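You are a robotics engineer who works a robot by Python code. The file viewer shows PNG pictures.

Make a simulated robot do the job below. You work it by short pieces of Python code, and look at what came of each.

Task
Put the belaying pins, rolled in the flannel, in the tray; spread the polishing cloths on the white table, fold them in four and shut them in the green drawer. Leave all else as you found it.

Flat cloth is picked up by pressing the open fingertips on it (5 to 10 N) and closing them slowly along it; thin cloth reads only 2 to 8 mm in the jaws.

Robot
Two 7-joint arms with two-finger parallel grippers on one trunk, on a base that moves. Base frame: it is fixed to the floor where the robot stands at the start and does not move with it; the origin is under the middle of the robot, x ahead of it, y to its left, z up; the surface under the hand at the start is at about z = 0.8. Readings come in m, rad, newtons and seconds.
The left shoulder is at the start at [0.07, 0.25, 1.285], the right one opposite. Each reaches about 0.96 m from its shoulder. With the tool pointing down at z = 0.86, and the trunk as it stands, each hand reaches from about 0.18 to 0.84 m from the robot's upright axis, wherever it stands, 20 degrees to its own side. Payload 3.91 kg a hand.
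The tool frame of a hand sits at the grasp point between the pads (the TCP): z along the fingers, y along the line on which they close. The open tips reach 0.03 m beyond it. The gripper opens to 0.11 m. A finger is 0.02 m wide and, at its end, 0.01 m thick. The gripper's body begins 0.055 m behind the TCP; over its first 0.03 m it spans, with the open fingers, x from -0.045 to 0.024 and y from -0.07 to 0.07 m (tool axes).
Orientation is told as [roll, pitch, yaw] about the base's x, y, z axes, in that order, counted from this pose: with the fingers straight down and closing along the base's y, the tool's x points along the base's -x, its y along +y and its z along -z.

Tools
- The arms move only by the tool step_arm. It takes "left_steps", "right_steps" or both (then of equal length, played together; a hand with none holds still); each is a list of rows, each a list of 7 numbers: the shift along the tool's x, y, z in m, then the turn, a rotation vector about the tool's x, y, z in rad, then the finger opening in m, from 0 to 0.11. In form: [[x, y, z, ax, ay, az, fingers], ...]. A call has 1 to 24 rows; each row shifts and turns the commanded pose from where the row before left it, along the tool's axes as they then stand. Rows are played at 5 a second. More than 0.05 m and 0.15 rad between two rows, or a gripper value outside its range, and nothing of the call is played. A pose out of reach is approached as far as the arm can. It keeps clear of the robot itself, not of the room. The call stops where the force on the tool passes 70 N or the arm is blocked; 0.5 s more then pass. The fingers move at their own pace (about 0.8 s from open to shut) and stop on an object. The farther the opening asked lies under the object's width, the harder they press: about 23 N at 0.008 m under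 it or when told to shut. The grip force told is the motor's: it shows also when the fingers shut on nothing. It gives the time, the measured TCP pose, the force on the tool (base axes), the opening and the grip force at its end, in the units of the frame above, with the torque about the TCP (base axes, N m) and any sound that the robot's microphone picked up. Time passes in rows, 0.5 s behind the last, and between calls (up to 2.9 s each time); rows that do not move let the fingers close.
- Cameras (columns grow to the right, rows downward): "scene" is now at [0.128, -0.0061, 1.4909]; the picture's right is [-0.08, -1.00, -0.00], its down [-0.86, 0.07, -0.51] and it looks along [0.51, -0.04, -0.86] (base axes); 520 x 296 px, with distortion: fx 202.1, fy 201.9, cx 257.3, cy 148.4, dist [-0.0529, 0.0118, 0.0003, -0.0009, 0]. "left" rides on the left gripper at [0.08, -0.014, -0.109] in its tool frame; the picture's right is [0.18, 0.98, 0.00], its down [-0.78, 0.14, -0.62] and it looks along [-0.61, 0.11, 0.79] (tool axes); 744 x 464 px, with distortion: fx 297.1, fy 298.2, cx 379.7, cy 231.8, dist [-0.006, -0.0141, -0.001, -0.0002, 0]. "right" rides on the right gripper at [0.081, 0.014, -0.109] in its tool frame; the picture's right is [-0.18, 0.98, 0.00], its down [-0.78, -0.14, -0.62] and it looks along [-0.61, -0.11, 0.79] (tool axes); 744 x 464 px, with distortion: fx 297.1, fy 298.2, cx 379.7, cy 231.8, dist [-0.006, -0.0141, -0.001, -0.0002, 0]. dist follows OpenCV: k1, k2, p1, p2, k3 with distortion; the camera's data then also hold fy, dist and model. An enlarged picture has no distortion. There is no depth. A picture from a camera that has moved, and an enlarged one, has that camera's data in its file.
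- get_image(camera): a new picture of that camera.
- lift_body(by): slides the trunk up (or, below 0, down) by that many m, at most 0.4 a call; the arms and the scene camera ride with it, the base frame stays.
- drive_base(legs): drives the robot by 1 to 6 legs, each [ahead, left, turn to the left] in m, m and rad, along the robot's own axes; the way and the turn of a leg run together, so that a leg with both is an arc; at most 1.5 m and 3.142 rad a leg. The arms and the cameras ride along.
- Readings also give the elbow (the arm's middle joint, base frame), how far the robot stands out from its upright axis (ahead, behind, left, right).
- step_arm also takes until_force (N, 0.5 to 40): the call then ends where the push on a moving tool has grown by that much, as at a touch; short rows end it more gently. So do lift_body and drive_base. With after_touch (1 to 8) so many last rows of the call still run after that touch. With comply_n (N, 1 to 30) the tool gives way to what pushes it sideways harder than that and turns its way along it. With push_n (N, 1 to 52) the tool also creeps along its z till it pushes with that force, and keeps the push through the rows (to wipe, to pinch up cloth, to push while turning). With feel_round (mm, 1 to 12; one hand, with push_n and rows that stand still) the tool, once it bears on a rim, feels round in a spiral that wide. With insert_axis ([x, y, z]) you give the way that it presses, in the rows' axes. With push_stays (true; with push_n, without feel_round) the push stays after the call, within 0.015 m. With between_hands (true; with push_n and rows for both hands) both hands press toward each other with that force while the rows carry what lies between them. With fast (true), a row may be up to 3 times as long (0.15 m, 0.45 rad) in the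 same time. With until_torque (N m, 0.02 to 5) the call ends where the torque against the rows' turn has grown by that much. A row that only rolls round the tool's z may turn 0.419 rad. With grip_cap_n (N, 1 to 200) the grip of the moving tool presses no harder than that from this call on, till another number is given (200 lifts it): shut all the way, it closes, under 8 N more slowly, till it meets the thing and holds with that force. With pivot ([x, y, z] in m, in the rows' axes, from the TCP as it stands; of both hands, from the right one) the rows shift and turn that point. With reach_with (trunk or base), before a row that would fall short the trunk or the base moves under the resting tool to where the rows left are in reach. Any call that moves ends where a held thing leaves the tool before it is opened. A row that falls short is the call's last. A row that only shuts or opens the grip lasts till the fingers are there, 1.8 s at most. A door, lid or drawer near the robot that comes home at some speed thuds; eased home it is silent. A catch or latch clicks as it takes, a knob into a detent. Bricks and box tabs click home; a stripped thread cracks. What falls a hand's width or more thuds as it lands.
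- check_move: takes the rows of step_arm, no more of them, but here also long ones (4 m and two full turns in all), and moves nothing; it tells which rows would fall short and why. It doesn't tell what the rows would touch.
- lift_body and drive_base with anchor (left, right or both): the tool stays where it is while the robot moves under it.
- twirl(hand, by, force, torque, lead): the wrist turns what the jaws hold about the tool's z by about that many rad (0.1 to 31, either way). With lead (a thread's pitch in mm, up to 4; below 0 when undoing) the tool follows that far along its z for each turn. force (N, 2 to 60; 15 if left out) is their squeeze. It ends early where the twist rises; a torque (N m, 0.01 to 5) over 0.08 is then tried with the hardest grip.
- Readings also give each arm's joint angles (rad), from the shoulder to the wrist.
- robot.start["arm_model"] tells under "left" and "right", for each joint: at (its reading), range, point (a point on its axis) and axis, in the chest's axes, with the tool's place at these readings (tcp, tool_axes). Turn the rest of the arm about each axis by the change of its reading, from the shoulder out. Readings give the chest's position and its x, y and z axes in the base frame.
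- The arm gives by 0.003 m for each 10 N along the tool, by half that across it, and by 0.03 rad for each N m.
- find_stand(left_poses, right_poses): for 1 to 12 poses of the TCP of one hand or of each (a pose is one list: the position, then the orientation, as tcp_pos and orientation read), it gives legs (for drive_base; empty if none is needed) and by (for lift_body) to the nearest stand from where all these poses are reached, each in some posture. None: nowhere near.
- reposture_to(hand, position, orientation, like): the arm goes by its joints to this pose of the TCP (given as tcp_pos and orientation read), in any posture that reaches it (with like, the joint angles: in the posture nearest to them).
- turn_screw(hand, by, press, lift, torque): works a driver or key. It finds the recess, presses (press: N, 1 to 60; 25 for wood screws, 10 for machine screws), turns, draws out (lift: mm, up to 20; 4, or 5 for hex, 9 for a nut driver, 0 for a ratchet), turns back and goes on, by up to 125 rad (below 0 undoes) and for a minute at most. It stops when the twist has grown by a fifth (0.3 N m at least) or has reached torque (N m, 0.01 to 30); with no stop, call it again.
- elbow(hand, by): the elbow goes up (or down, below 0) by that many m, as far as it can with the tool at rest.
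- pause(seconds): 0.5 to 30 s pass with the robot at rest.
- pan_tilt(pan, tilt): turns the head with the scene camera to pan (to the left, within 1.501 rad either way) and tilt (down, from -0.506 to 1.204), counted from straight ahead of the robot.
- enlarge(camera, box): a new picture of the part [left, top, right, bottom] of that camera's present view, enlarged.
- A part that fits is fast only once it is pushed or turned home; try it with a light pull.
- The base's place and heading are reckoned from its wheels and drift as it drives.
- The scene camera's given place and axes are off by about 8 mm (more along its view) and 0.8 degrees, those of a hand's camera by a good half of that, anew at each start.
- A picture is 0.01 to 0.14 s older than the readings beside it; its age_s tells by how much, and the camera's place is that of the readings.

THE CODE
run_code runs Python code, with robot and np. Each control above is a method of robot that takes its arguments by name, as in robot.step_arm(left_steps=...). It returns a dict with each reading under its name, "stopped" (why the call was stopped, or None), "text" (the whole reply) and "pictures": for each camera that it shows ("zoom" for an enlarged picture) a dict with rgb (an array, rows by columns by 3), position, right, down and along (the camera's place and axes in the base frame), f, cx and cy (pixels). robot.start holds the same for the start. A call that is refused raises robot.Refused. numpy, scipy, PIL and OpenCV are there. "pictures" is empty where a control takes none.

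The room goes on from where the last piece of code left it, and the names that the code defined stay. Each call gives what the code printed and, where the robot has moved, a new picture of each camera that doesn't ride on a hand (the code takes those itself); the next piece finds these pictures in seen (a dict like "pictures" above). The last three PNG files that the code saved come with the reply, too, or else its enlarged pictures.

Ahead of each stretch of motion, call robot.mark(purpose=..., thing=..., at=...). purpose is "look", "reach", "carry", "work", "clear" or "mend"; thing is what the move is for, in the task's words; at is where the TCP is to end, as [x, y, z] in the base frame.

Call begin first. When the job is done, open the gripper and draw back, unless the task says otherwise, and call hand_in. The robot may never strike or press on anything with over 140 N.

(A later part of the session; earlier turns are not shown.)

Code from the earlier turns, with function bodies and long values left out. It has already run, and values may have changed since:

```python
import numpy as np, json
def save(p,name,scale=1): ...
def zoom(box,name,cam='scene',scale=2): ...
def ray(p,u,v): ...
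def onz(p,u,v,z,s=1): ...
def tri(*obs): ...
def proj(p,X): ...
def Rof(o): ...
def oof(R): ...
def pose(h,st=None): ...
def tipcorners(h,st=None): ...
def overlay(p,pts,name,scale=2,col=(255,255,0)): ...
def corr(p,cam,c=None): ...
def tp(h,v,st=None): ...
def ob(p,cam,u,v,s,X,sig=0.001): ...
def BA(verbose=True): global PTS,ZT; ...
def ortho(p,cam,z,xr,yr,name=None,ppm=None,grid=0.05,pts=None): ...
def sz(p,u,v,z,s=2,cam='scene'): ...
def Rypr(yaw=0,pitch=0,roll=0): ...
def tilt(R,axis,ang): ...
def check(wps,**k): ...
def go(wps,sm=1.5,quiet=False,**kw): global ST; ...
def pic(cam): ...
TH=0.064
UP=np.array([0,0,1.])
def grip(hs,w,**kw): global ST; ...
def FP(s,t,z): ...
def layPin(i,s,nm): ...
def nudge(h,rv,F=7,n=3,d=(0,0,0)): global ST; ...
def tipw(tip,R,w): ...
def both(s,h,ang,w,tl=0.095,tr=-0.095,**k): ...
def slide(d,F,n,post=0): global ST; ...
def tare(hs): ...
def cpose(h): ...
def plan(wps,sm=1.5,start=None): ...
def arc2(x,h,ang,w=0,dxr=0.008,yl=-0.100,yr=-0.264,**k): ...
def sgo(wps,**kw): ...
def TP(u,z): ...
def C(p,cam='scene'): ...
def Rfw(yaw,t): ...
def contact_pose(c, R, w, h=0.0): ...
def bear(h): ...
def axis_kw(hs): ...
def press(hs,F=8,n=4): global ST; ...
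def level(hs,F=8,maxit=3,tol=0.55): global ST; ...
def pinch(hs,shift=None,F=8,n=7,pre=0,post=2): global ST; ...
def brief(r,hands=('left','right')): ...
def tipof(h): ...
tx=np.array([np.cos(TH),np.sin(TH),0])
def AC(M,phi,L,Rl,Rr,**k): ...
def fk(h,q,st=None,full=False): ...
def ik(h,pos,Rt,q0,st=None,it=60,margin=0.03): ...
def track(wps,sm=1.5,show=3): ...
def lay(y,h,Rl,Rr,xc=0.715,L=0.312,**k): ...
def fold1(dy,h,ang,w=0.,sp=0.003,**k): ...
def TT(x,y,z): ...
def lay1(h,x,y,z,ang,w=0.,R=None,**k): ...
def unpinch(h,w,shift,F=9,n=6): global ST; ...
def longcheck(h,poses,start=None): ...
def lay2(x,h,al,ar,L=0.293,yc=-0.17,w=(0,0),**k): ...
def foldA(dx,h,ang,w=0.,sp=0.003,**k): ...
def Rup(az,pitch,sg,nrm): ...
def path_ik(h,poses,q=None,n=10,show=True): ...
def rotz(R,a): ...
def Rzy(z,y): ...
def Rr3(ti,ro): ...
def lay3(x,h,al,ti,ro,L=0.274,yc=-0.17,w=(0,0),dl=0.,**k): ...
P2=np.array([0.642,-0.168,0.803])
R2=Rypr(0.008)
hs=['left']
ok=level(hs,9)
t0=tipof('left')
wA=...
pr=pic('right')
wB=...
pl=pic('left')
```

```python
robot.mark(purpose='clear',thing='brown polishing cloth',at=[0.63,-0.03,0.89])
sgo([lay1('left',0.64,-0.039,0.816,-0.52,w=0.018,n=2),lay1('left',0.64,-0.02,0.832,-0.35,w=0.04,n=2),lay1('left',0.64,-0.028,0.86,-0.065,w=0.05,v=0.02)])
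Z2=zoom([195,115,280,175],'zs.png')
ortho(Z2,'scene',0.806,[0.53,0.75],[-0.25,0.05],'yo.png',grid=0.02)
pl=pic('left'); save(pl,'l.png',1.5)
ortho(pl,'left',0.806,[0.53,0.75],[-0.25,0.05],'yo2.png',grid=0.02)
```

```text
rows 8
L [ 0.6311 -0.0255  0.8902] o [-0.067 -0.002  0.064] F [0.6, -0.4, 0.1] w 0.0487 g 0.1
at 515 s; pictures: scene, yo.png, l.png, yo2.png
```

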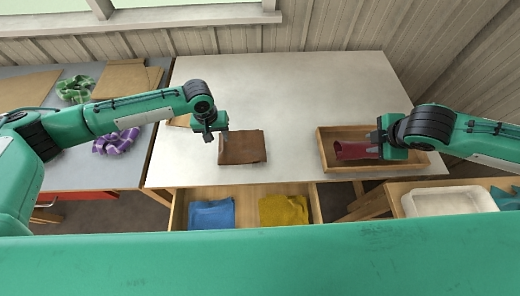

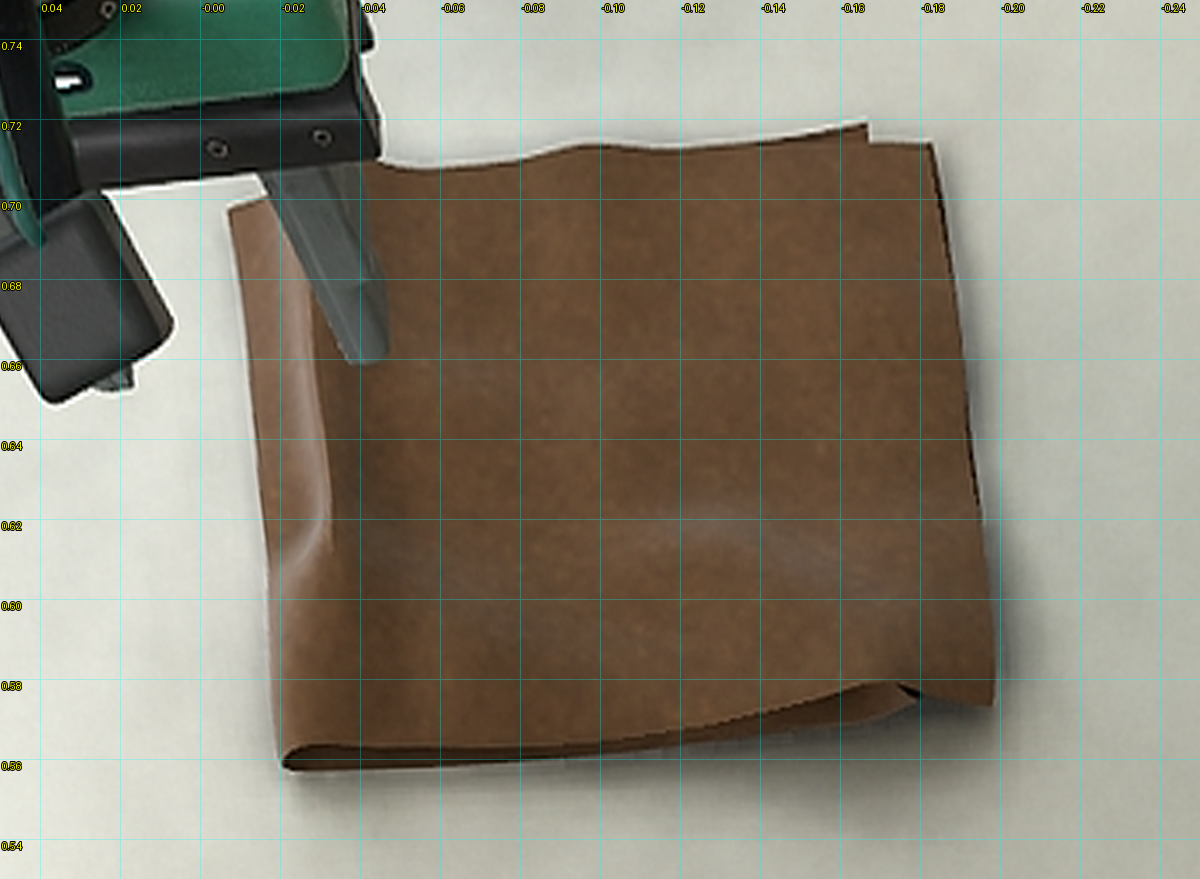

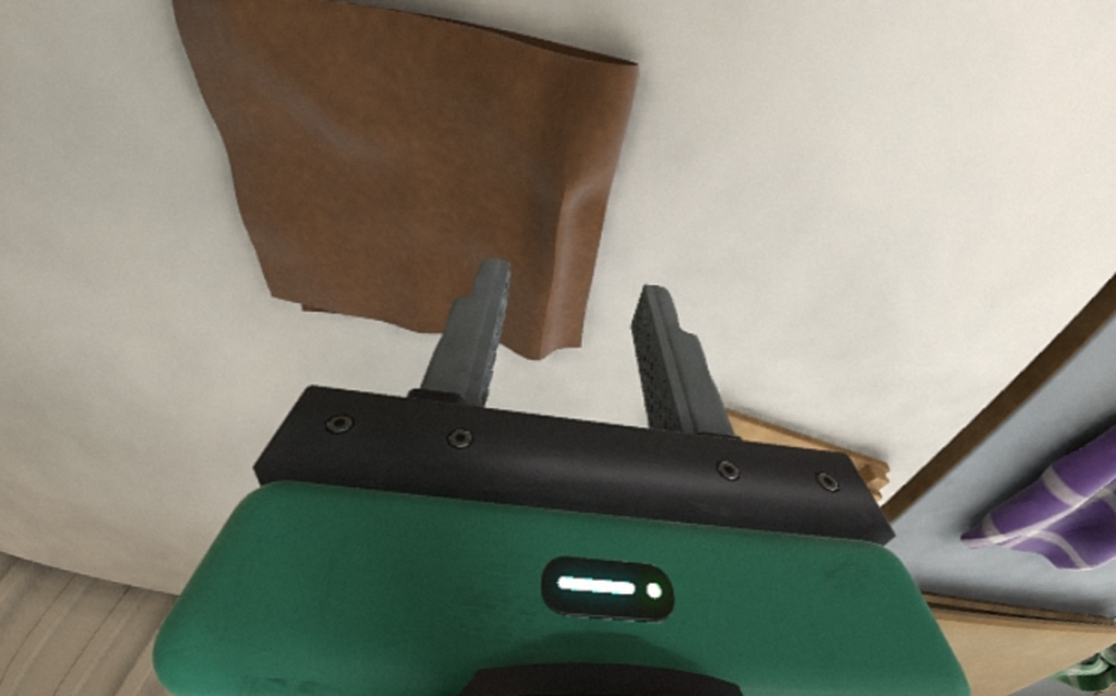

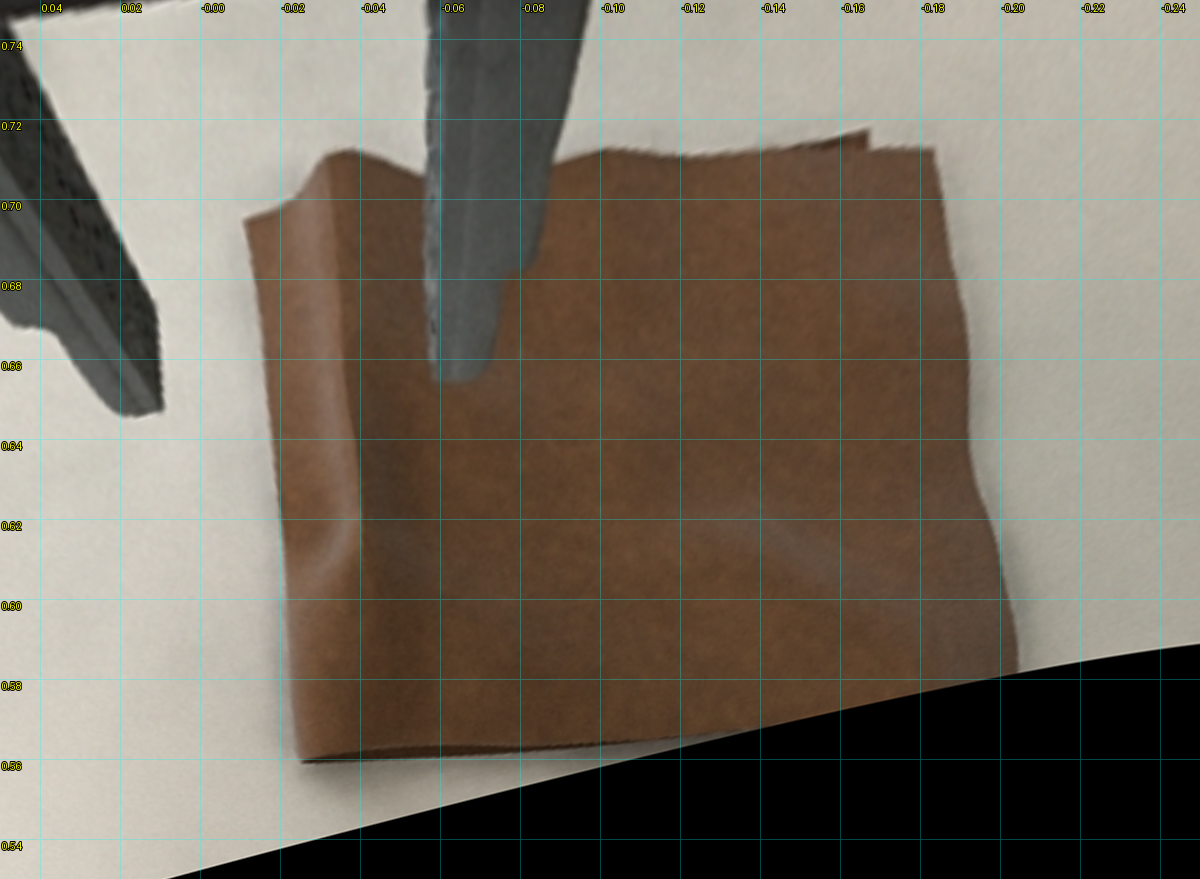

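```python
ST=robot.pause(seconds=1.5)
R3=tilt(Rypr(0.085),[1,0.085,0],-0.065); P3=np.array([0.633,-0.0365,0.803])
robot.mark(purpose='reach',thing='brown polishing cloth',at=[0.633,-0.035,0.832])
sgo([dict(left=tipw(P3+UP*0.006,R3,0.05),v=0.02)])
tare(['left']); press('left',9,4); print(bear('left'))
pl=pic('left'); save(pl,'l.png',1.5)
```

```text
rows 5
L [ 0.6322 -0.0351  0.8382] o [-0.066  0.002  0.082] F [0.4, -0.7, 0.4] w 0.0487 g 0.1
L [ 0.6322 -0.0354  0.8309] o [-0.063  0.002  0.082] F [-0.1, 0.9, 10.3] w 0.0487 g 0.7
(np.float64(0.02628972537679423), array([-0.5,  1.6,  9.9]), array([ 0.9966,  0.082 , -0.    ]))
at 519 s; pictures: scene, l.png
```

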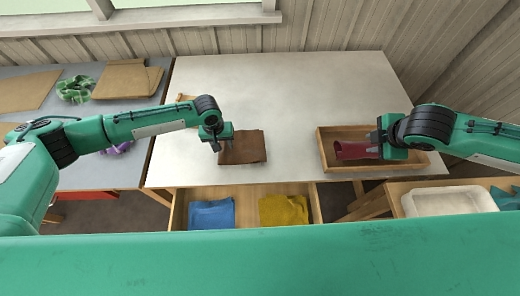

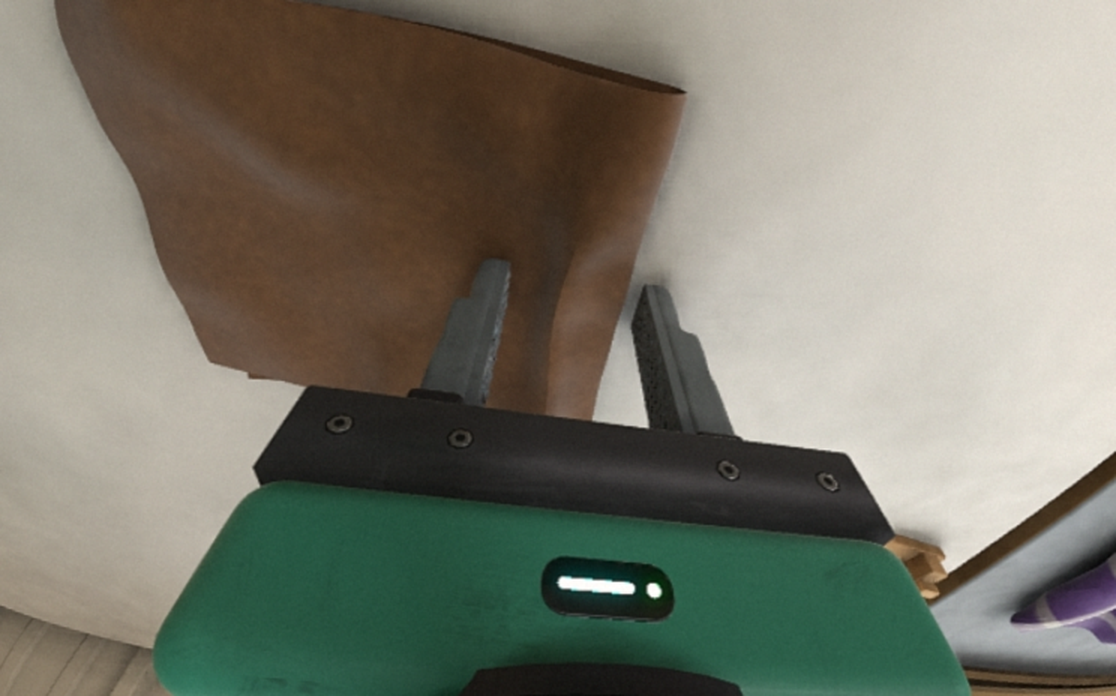

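```python
print(level(['left'],9,maxit=2,tol=0.7))
pinch('left',shift=[0.002,-0.021,0],F=9,n=8)
pl=pic('left'); save(pl,'l.png',1.5)
Z2=zoom([195,115,280,175],'zs.png')
t0=tipof('left')
wA=[dict(left=tipw([t0[0],t0[1],0.805],pose('left')[1],0),n=3),lay1('left',0.638,-0.09,0.89,-0.03,v=0.025),lay1('left',0.62,-0.16,0.975,0.0,v=0.025)]
wB=[lay1('left',0.50,-0.23,0.99,0.0,v=0.03),lay1('left',0.41,-0.255,0.97,0.0,v=0.03),lay1('left',0.40,-0.258,0.885,0.0,v=0.025)]
wC=[lay1('left',0.40,-0.25,0.855,-0.03,v=0.018),lay1('left',0.40,-0.20,0.825,-0.1,v=0.018),lay1('left',0.40,-0.13,0.758,-0.25,v=0.018),lay1('left',0.40,-0.085,0.722,-0.35,v=0.015)]
print(longcheck('left',[w['left'] for w in wA+wB+wC])); q=path_ik('left',[w['left'] for w in wA+wB+wC])
```

```text
left bear 0.91 [-0.5  1.6  9.9]
left bear 0.33 [-1.3 -0.3  7. ]
True
L [ 0.6343 -0.0552  0.832 ] o [-0.056 -0.003  0.089] F [1.6, 1.9, 9.5] w 0.0105 g 21.5
every row is in reach
[ 1.03  0.52 -1.56  1.68  1.09 -1.32  1.22] 0.0003 elbow [0.46 0.27 1.11] wrist [ 0.63 -0.04  1.02]
[ 1.15  0.47 -1.51  1.77  1.18 -1.49  1.29] 0.0001 elbow [0.49 0.26 1.14] wrist [ 0.63 -0.08  1.11]
[ 1.26  0.31 -1.46  1.79  1.28 -1.65  1.45] 0.0002 elbow [0.53 0.2  1.17] wrist [ 0.62 -0.16  1.19]
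[ 1.23  0.14 -1.49  1.99  1.27 -1.73  1.8 ] 0.0002 elbow [0.54 0.13 1.16] wrist [ 0.5  -0.23  1.21]
[ 1.16  0.03 -1.57  2.1   1.2  -1.76  2.03] 0.0001 elbow [0.54 0.09 1.13] wrist [ 0.42 -0.25  1.19]
[ 1.06  0.05 -1.73  2.02  1.03 -1.64  1.99] 0.0001 elbow [0.52 0.1  1.09] wrist [ 0.41 -0.26  1.1 ]
[ 1.02  0.09 -1.77  2.02  0.96 -1.57  1.96] 0.0 elbow [0.51 0.11 1.08] wrist [ 0.4  -0.24  1.07]
[ 0.99  0.27 -1.83  2.11  0.85 -1.44  1.92] 0.0001 elbow [0.49 0.18 1.07] wrist [ 0.4  -0.18  1.04]
[ 0.91  0.54 -1.92  2.12  0.65 -1.11  1.79] 0.0002 elbow [0.43 0.28 1.07] wrist [ 0.39 -0.08  0.97]
[ 0.86  0.7  -1.96  2.07  0.58 -0.86  1.69] 0.0001 elbow [0.39 0.33 1.07] wrist [ 0.39 -0.01  0.93]
at 522 s; pictures: scene, l.png, zs.png
```

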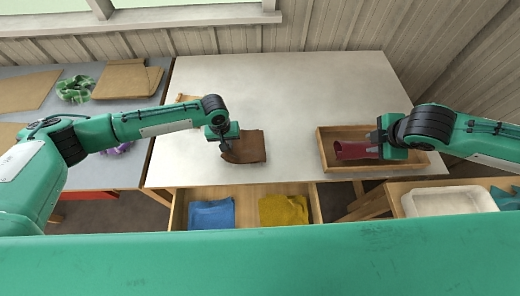

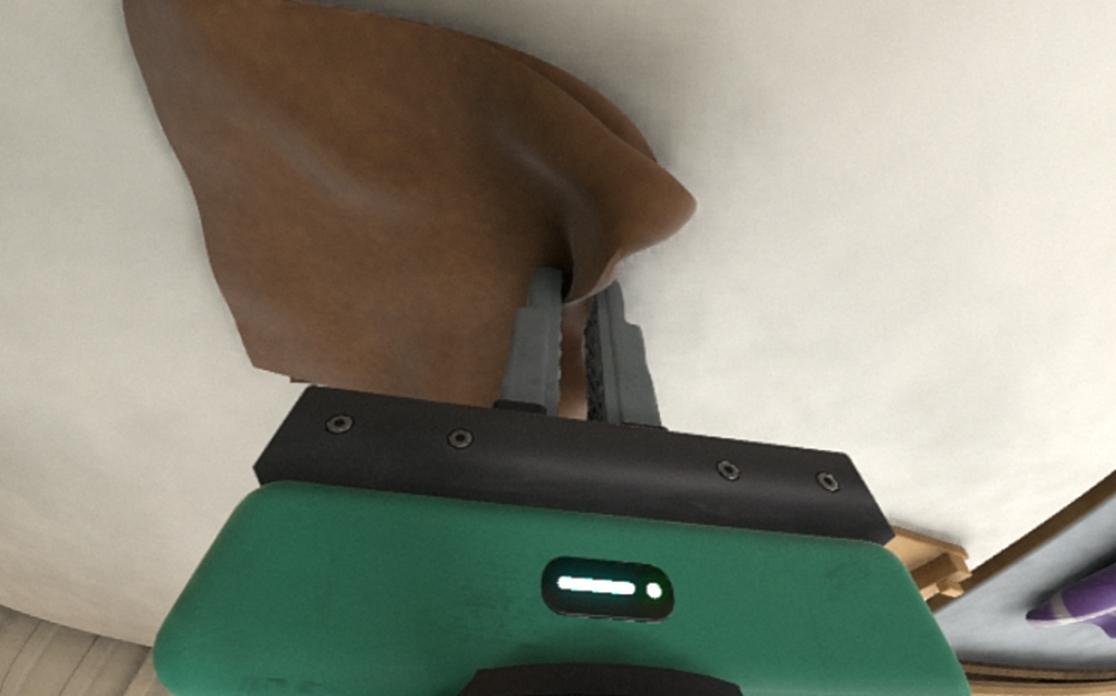

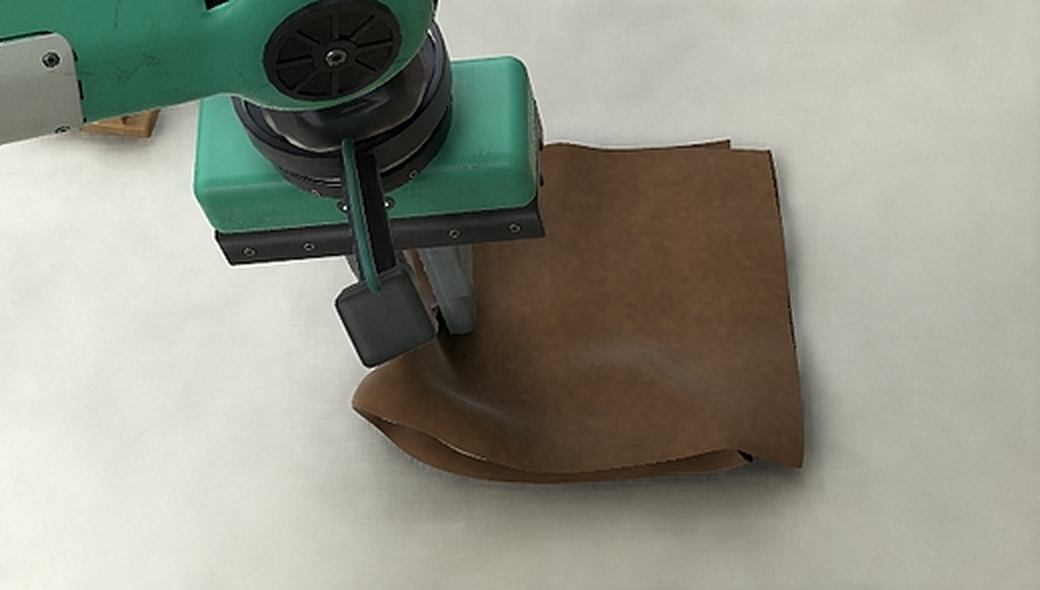

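```python
robot.mark(purpose='carry',thing='brown polishing cloth',at=[0.395,-0.075,0.745])
sgo(wA)
Zs=zoom([195,70,335,185],'zs.png')
pl=pic('left'); save(pl,'l.png',1.5)
```

```text
rows 13
L [ 0.6192 -0.16    1.0055] o [0.003 0.004 0.063] F [0.4, -0.7, 0.2] w 0.0084 g 16.6
at 527 s; pictures: scene, zs.png, l.png
```

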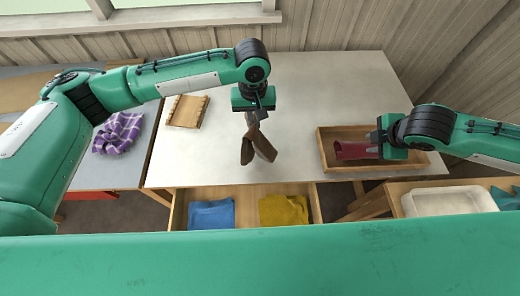

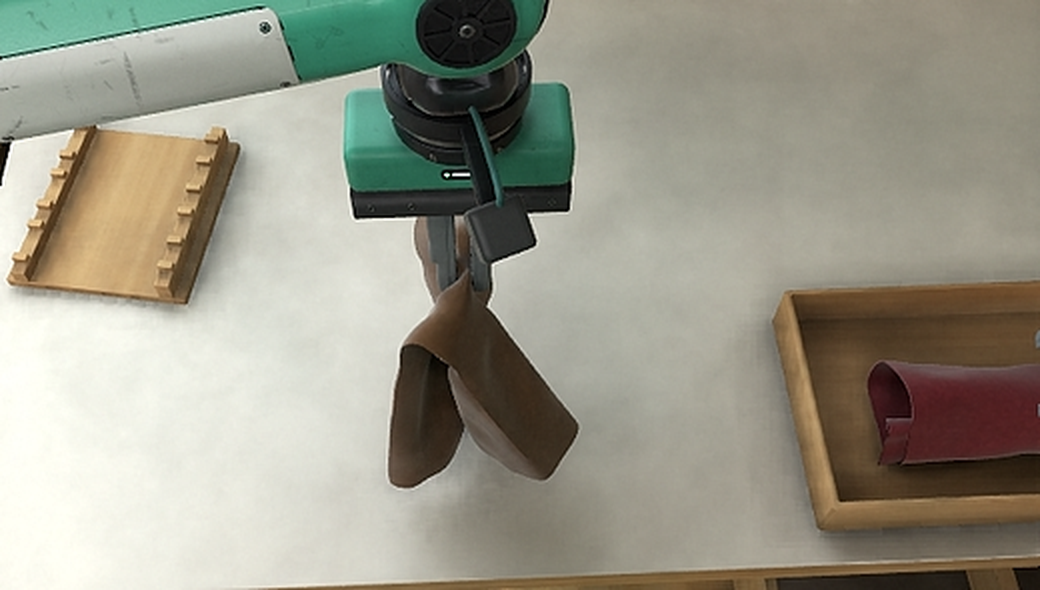

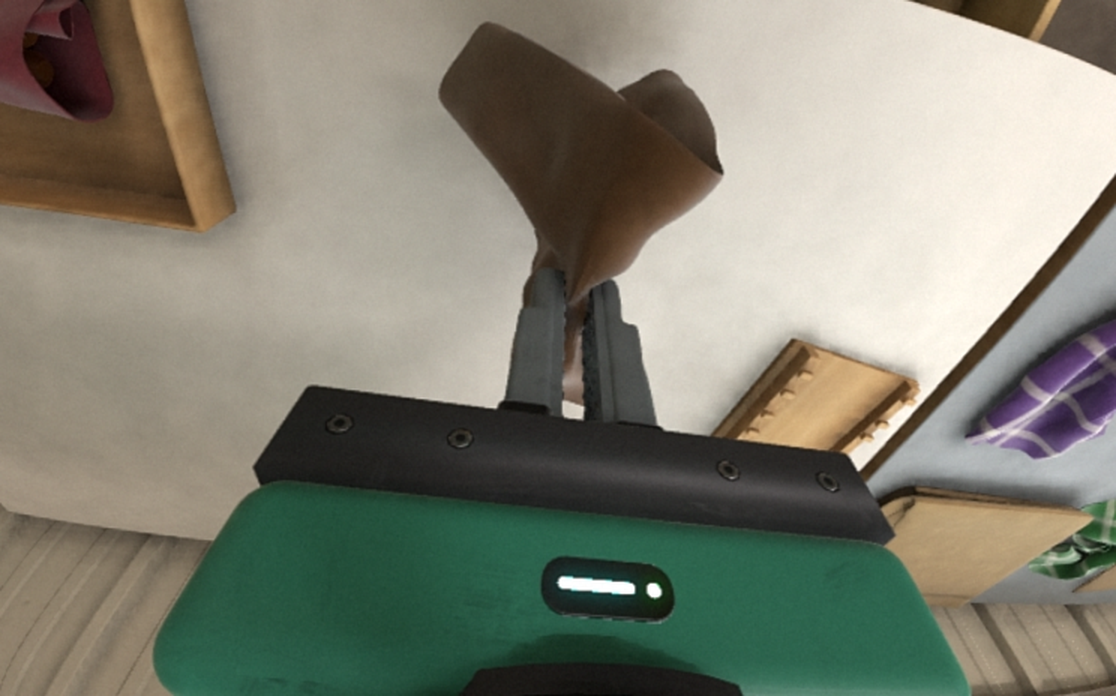

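```python
print(tri((C(Zs),402,487,2),(C(pl,'left'),665,72,1.5)),tri((C(Zs),546,478,2),(C(pl,'left'),490,24,1.5)),tri((C(Zs),403,347,2),(C(pl,'left'),722,173,1.5)),tipof('left'))
wB=[lay1('left',0.50,-0.245,0.99,0.0,v=0.03),lay1('left',0.415,-0.275,0.97,0.0,v=0.03),lay1('left',0.405,-0.28,0.89,0.0,v=0.025)]
sgo(wB)
Zs=zoom([170,130,340,245],'zs.png')
pl=pic('left'); save(pl,'l.png',1.5)
pr=pic('right'); save(pr,'r.png',1.5)
```

```text
(array([ 0.554 , -0.116 ,  0.8168]), [0.0052, 0.0052]) (array([ 0.5522, -0.2154,  0.8468]), [0.0044, 0.0044]) (array([ 0.5647, -0.1264,  0.9841]), [0.0028, 0.0028]) [ 0.6191 -0.1599  0.9755]
rows 13
L [ 0.412  -0.2793  0.9197] o [-0.003  0.002  0.063] F [0.8, -0.5, 0.1] w 0.0084 g 17.0
at 532 s; pictures: scene, zs.png, l.png, r.png
```

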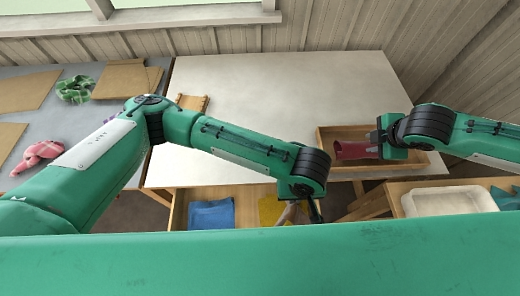

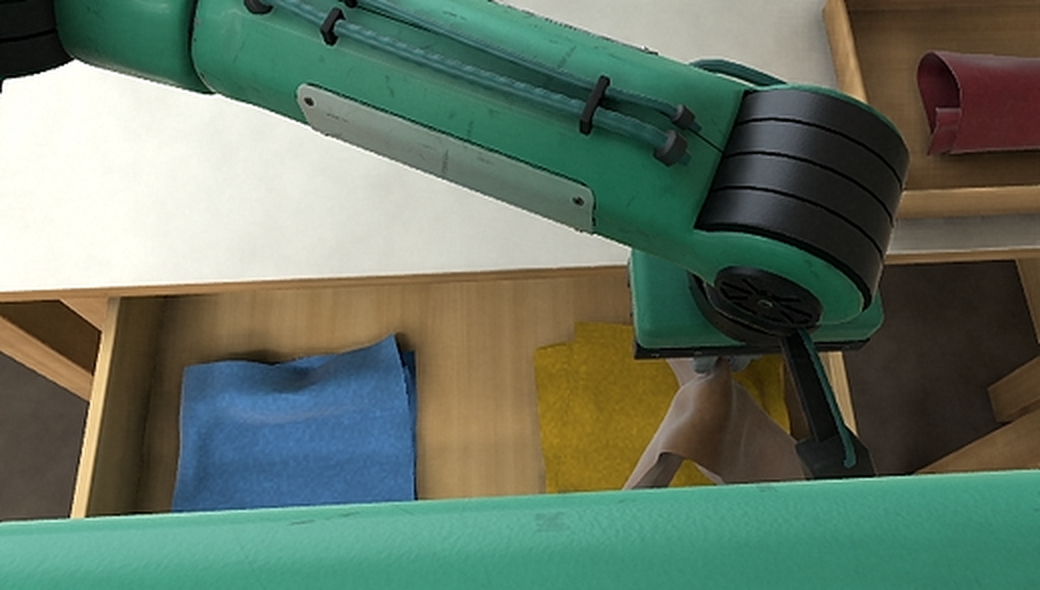

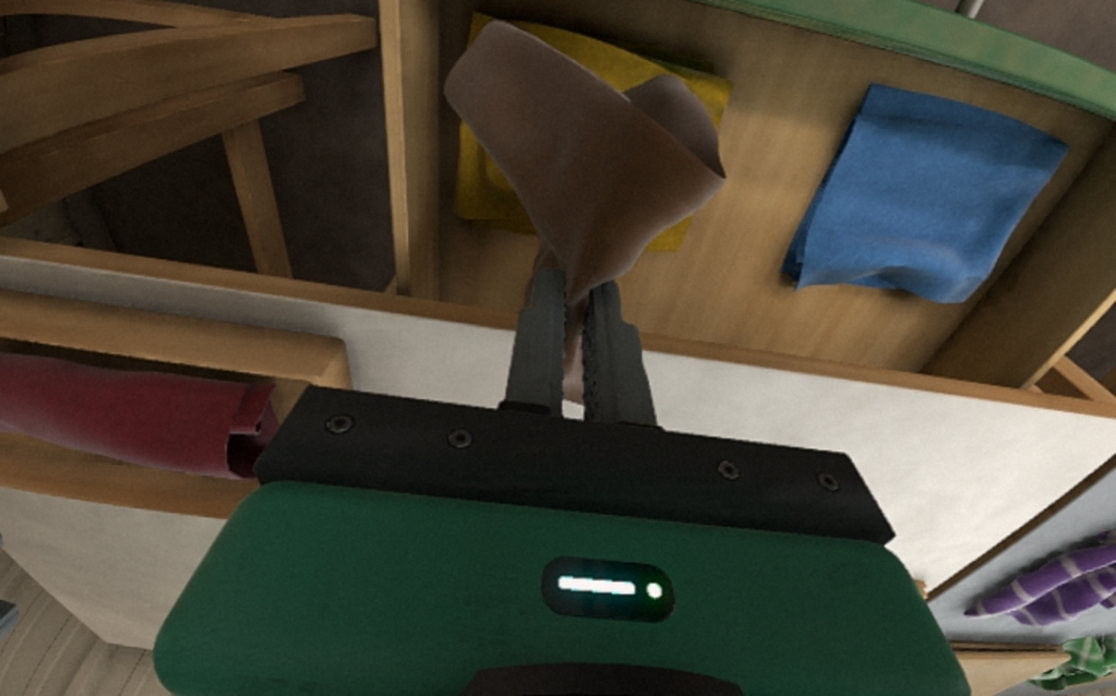

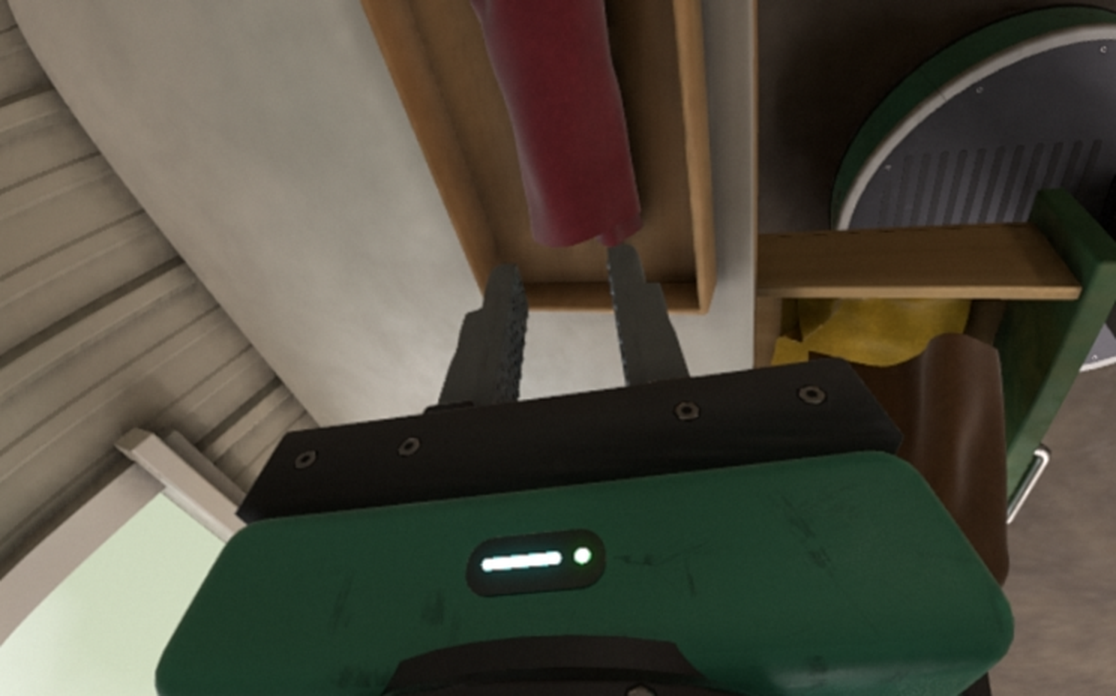

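```python
wC=[lay1('left',0.405,-0.275,0.856,-0.02,v=0.018),lay1('left',0.405,-0.195,0.833,-0.1,v=0.018),lay1('left',0.405,-0.13,0.772,-0.22,v=0.018),lay1('left',0.405,-0.078,0.728,-0.25,v=0.015)]
sgo(wC)
Zs=zoom([170,150,330,245],'zs.png')
pl=pic('left'); save(pl,'l.png',1.5)
```

```text
rows 18
L [ 0.3991 -0.0706  0.7574] o [-0.248  0.     0.063] F [0.8, -0.8, 0.4] w 0.0084 g 16.7
at 536 s; pictures: scene, zs.png, l.png
```

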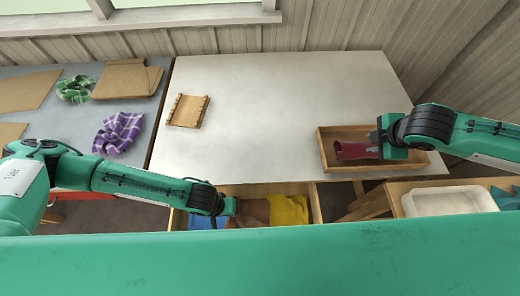

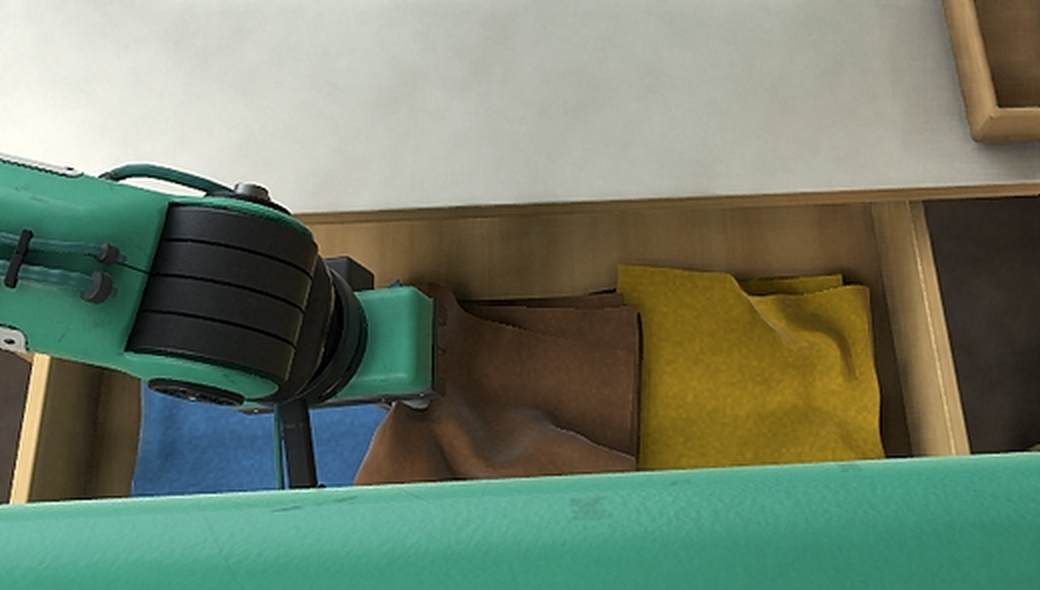

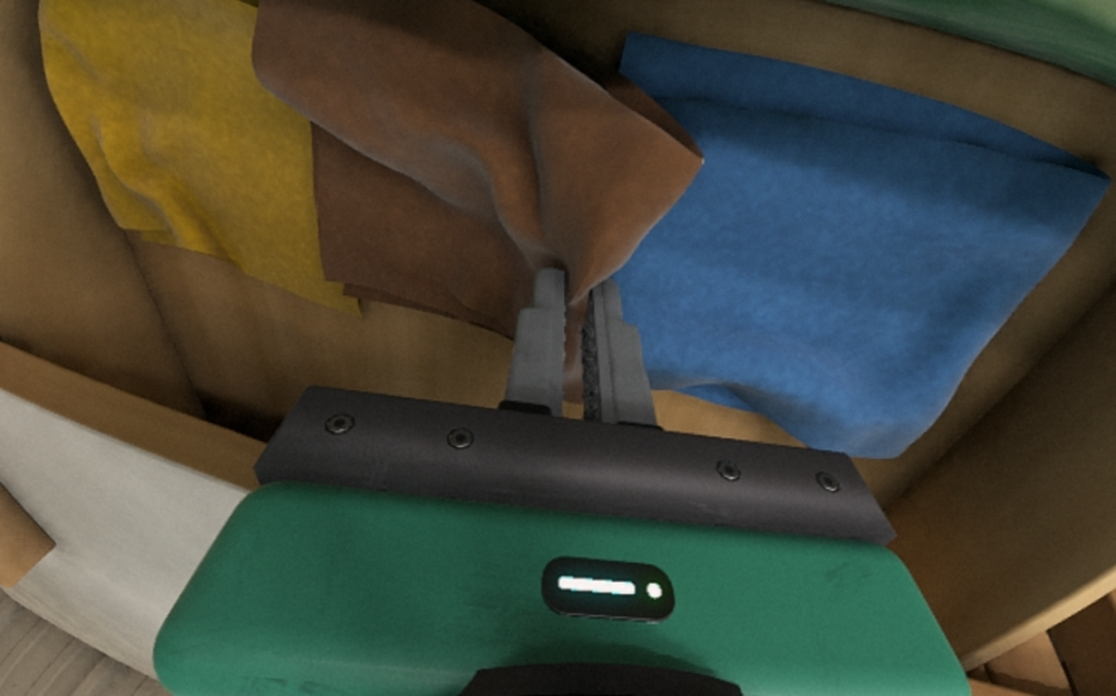

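```python
sgo([lay1('left',0.405,-0.07,0.708,-0.12,v=0.01)],until_force=3)
robot.mark(purpose='clear',thing='brown polishing cloth',at=[0.42,-0.05,0.88])
sgo([lay1('left',0.405,-0.056,0.712,-0.05,w=0.04,n=3),lay1('left',0.405,-0.052,0.75,0.0,w=0.045,v=0.02),lay1('left',0.425,-0.07,0.87,0.0,w=0.04,v=0.035)])
Zs=zoom([170,150,330,245],'zs.png')
pl=pic('left'); save(pl,'l.png',1.5)
ortho(pl,'left',0.70,[0.28,0.54],[-0.40,0.12],'yo2.png',grid=0.05)
```

```text
rows 4
L [ 0.3985 -0.0669  0.7376] o [-0.12  -0.004  0.063] F [0.8, -0.7, 0.5] w 0.0084 g 17.0
rows 10
L [ 0.4186 -0.0699  0.9006] o [-0.002  0.002  0.063] F [0.5, -0.4, 0.3] w 0.0403 g 0.0
at 540 s; pictures: scene, zs.png, l.png, yo2.png
```

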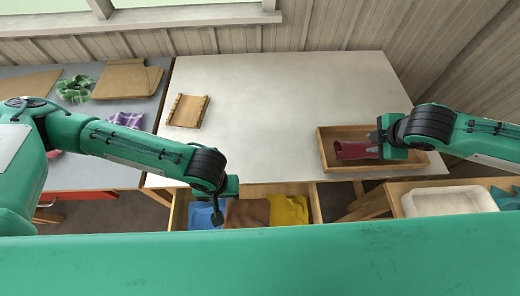

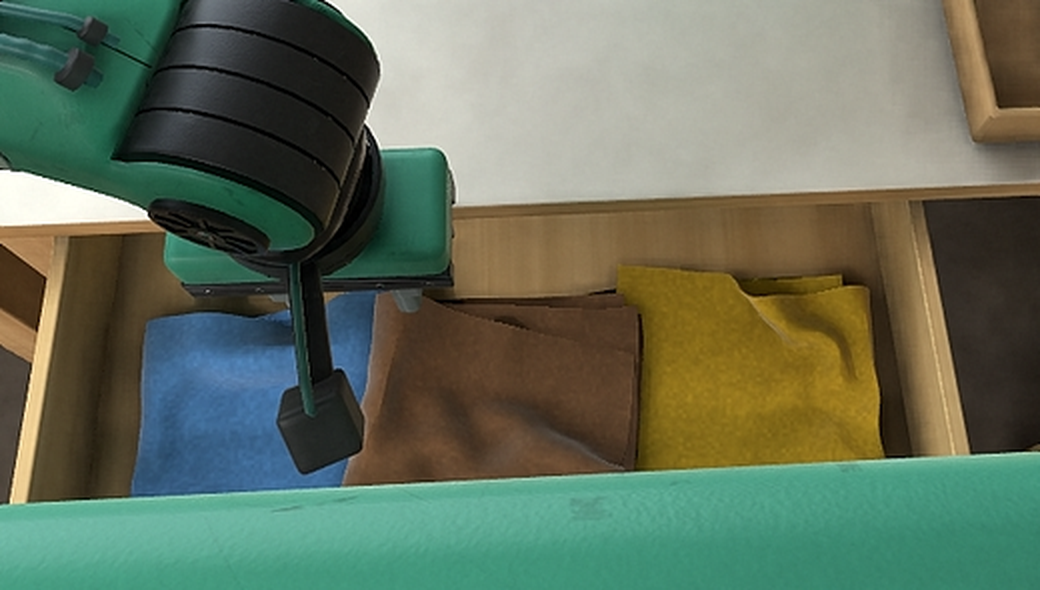

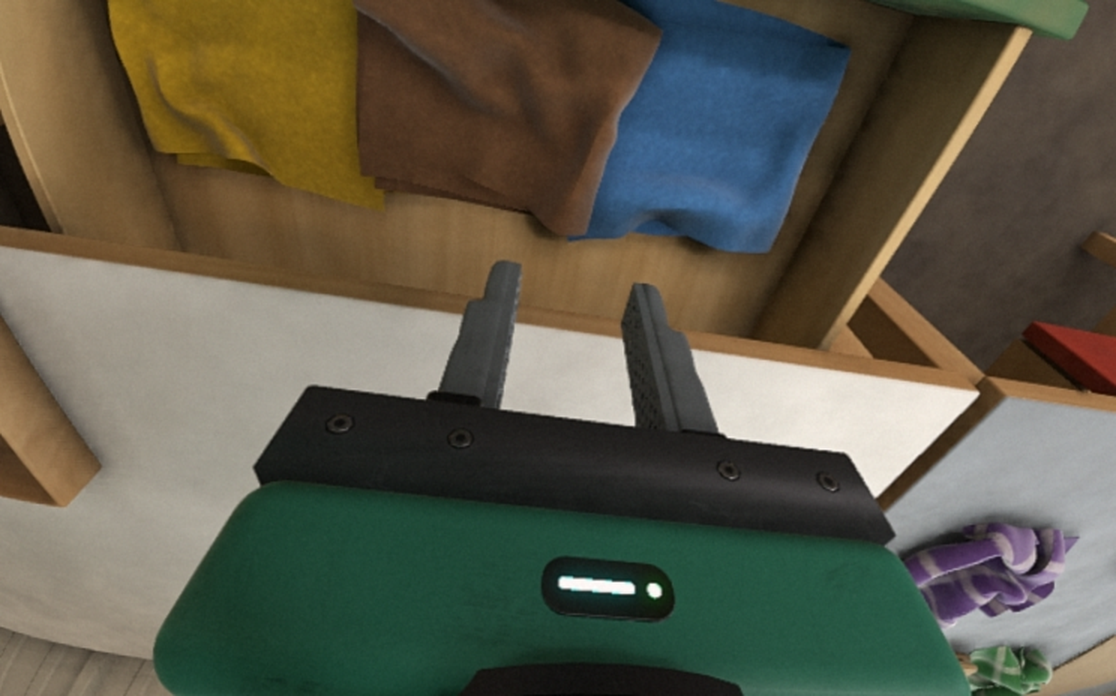

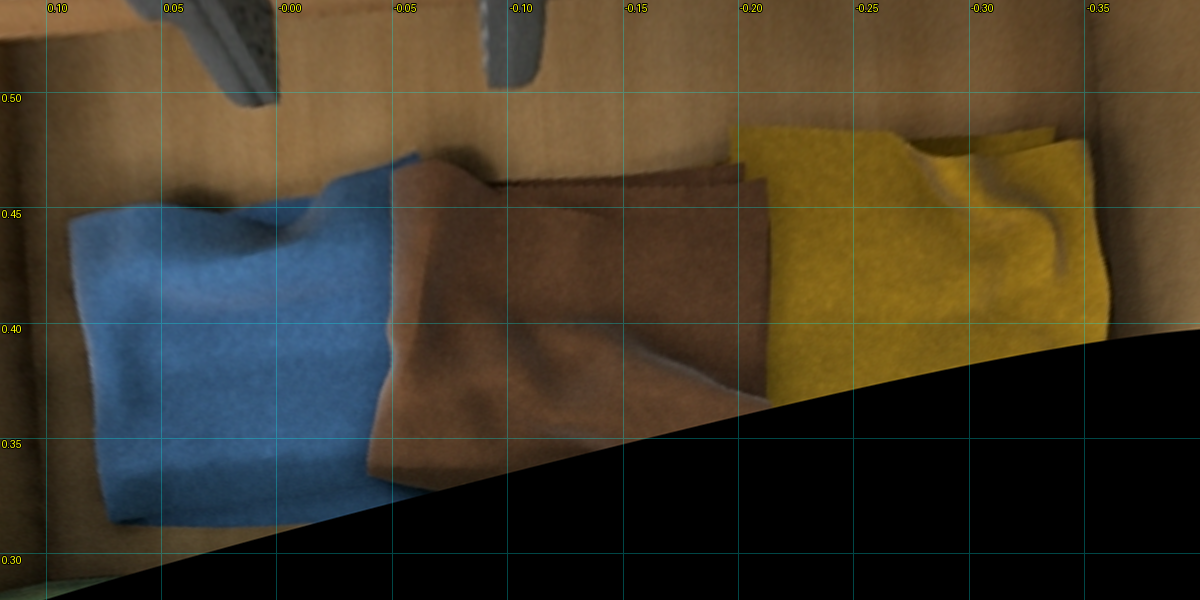

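```python
Zs=zoom([218,190,278,230],'zs.png')
Zl=zoom([215,0,465,170],'zl.png',cam='left',scale=1.5)
Zr=zoom([490,170,744,340],'zr.png',cam='right',scale=1.5)
```

```text
at 540 s; pictures: zs.png, zl.png, zr.png
```

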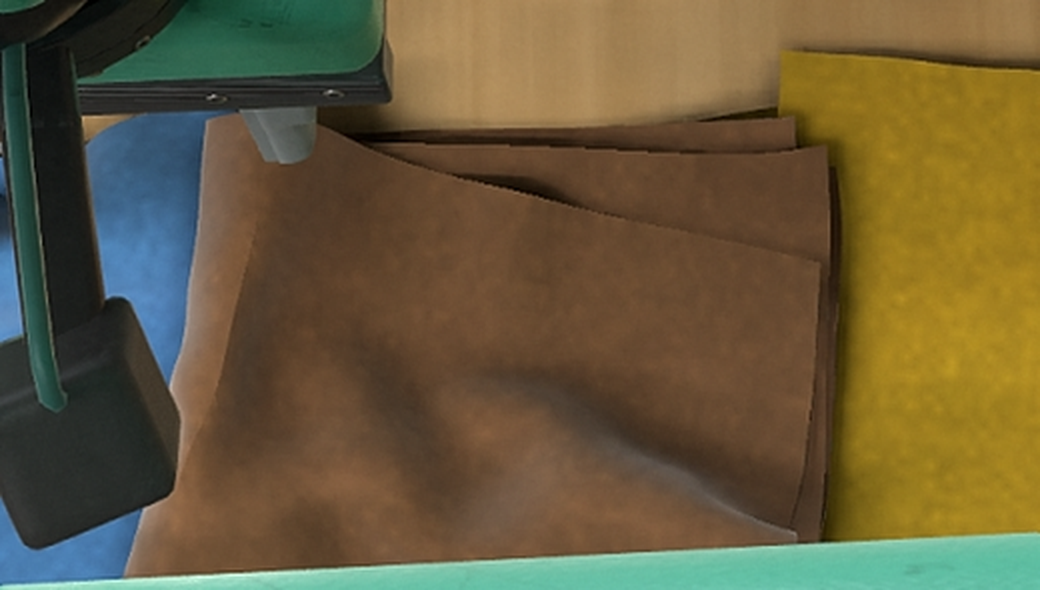

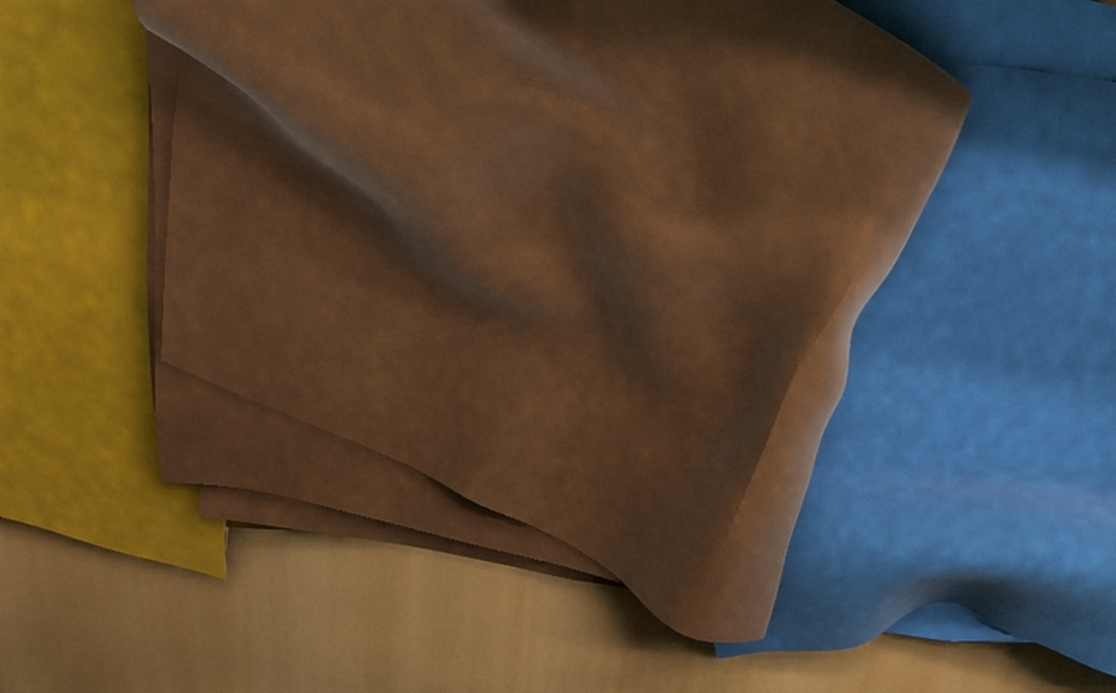

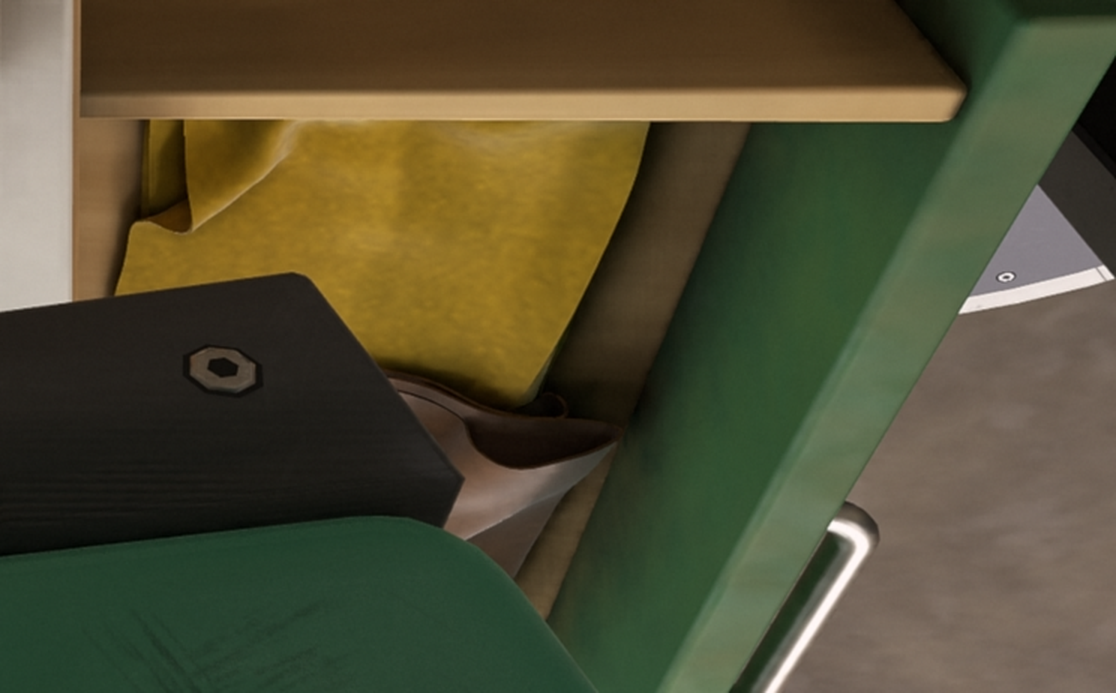

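```python
cS,cL,cR=C(Zs),C(Zl,'left'),C(Zr,'right')
for nm,a,b in [('top corner',(820,263),(161,361)),('2nd',(827,146),(162,481)),('3rd',(794,117),(200,516)),('loop',(797,534),(146,25)),('fold far',(207,122),(765,637)),('ridge',(640,455),(330,165))]:
    print(nm,tri((cS,*a,2),(cL,*b,1.5)))
print('loop',tri((cS,797,534,2),(cL,146,25,1.5),(cR,478,449,1.5)))
for z in (0.70,0.71,0.72,0.73): print(z,onz(cR,620,432,z,1.5),onz(cR,520,467,z,1.5),onz(cR,566,405,z,1.5))
```

```text
top corner (array([ 0.4321, -0.2101,  0.7025]), [0.0008, 0.0008])
2nd (array([ 0.4631, -0.212 ,  0.6995]), [0.0006, 0.0006])
3rd (array([ 0.4711, -0.2033,  0.6972]), [0.0004, 0.0004])
loop (array([ 0.3636, -0.2043,  0.7193]), [0.001, 0.001])
fold far (array([ 0.4619, -0.0492,  0.7093]), [0.0007, 0.0007])
ridge (array([ 0.3783, -0.1657,  0.7278]), [0.0002, 0.0002])
loop (array([ 0.3652, -0.2045,  0.7163]), [0.0021, 0.0011, 0.0025])
0.7 [ 0.3239 -0.2071  0.7   ] [ 0.3467 -0.1808  0.7   ] [ 0.3424 -0.2169  0.7   ]
0.71 [ 0.3285 -0.2168  0.71  ] [ 0.3507 -0.1912  0.71  ] [ 0.3465 -0.2263  0.71  ]
0.72 [ 0.3331 -0.2265  0.72  ] [ 0.3547 -0.2016  0.72  ] [ 0.3506 -0.2357  0.72  ]
0.73 [ 0.3377 -0.2362  0.73  ] [ 0.3587 -0.2119  0.73  ] [ 0.3547 -0.2452  0.73  ]
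at 540 s; pictures: none, as the robot has not moved
```

```python
RS=Rfw(TH,0.3); cs_=np.array([0.412,-0.163,0.695])
robot.mark(purpose='work',thing='brown polishing cloth',at=[0.435,-0.162,0.727])
wps=[dict(left=contact_pose(cs_+[0.002,0.02,0],RS,0.0,0.07),v=0.035),dict(left=contact_pose(cs_,RS,0.0,0.014),v=0.02)]
print(longcheck('left',[w['left'] for w in wps]+[contact_pose(cs_+tx*0.025,RS,0,0)]))
sgo(wps)
f0=np.array(ST['left_wrist_force'])
sgo([dict(left=contact_pose(cs_,RS,0.0,-0.008),v=0.003)],until_force=1.5)
print(np.array(ST['left_wrist_force'])-f0, tipof('left'))
pl=pic('left'); save(pl,'l.png',1.5)
```

```text
every row is in reach
rows 9
L [ 0.4123 -0.1629  0.7399] o [ 0.003 -0.304  0.064] F [0.7, -0.6, 0.3] w 0.0 g 17.8
rows 9
L [ 0.4117 -0.1628  0.7194] o [ 0.    -0.295  0.067] F [0.7, -0.7, 0.1] w 0.0 g 18.1
[ 0.  -0.1 -0.2] [ 0.4204 -0.1622  0.6907]
at 544 s; pictures: scene, l.png
```

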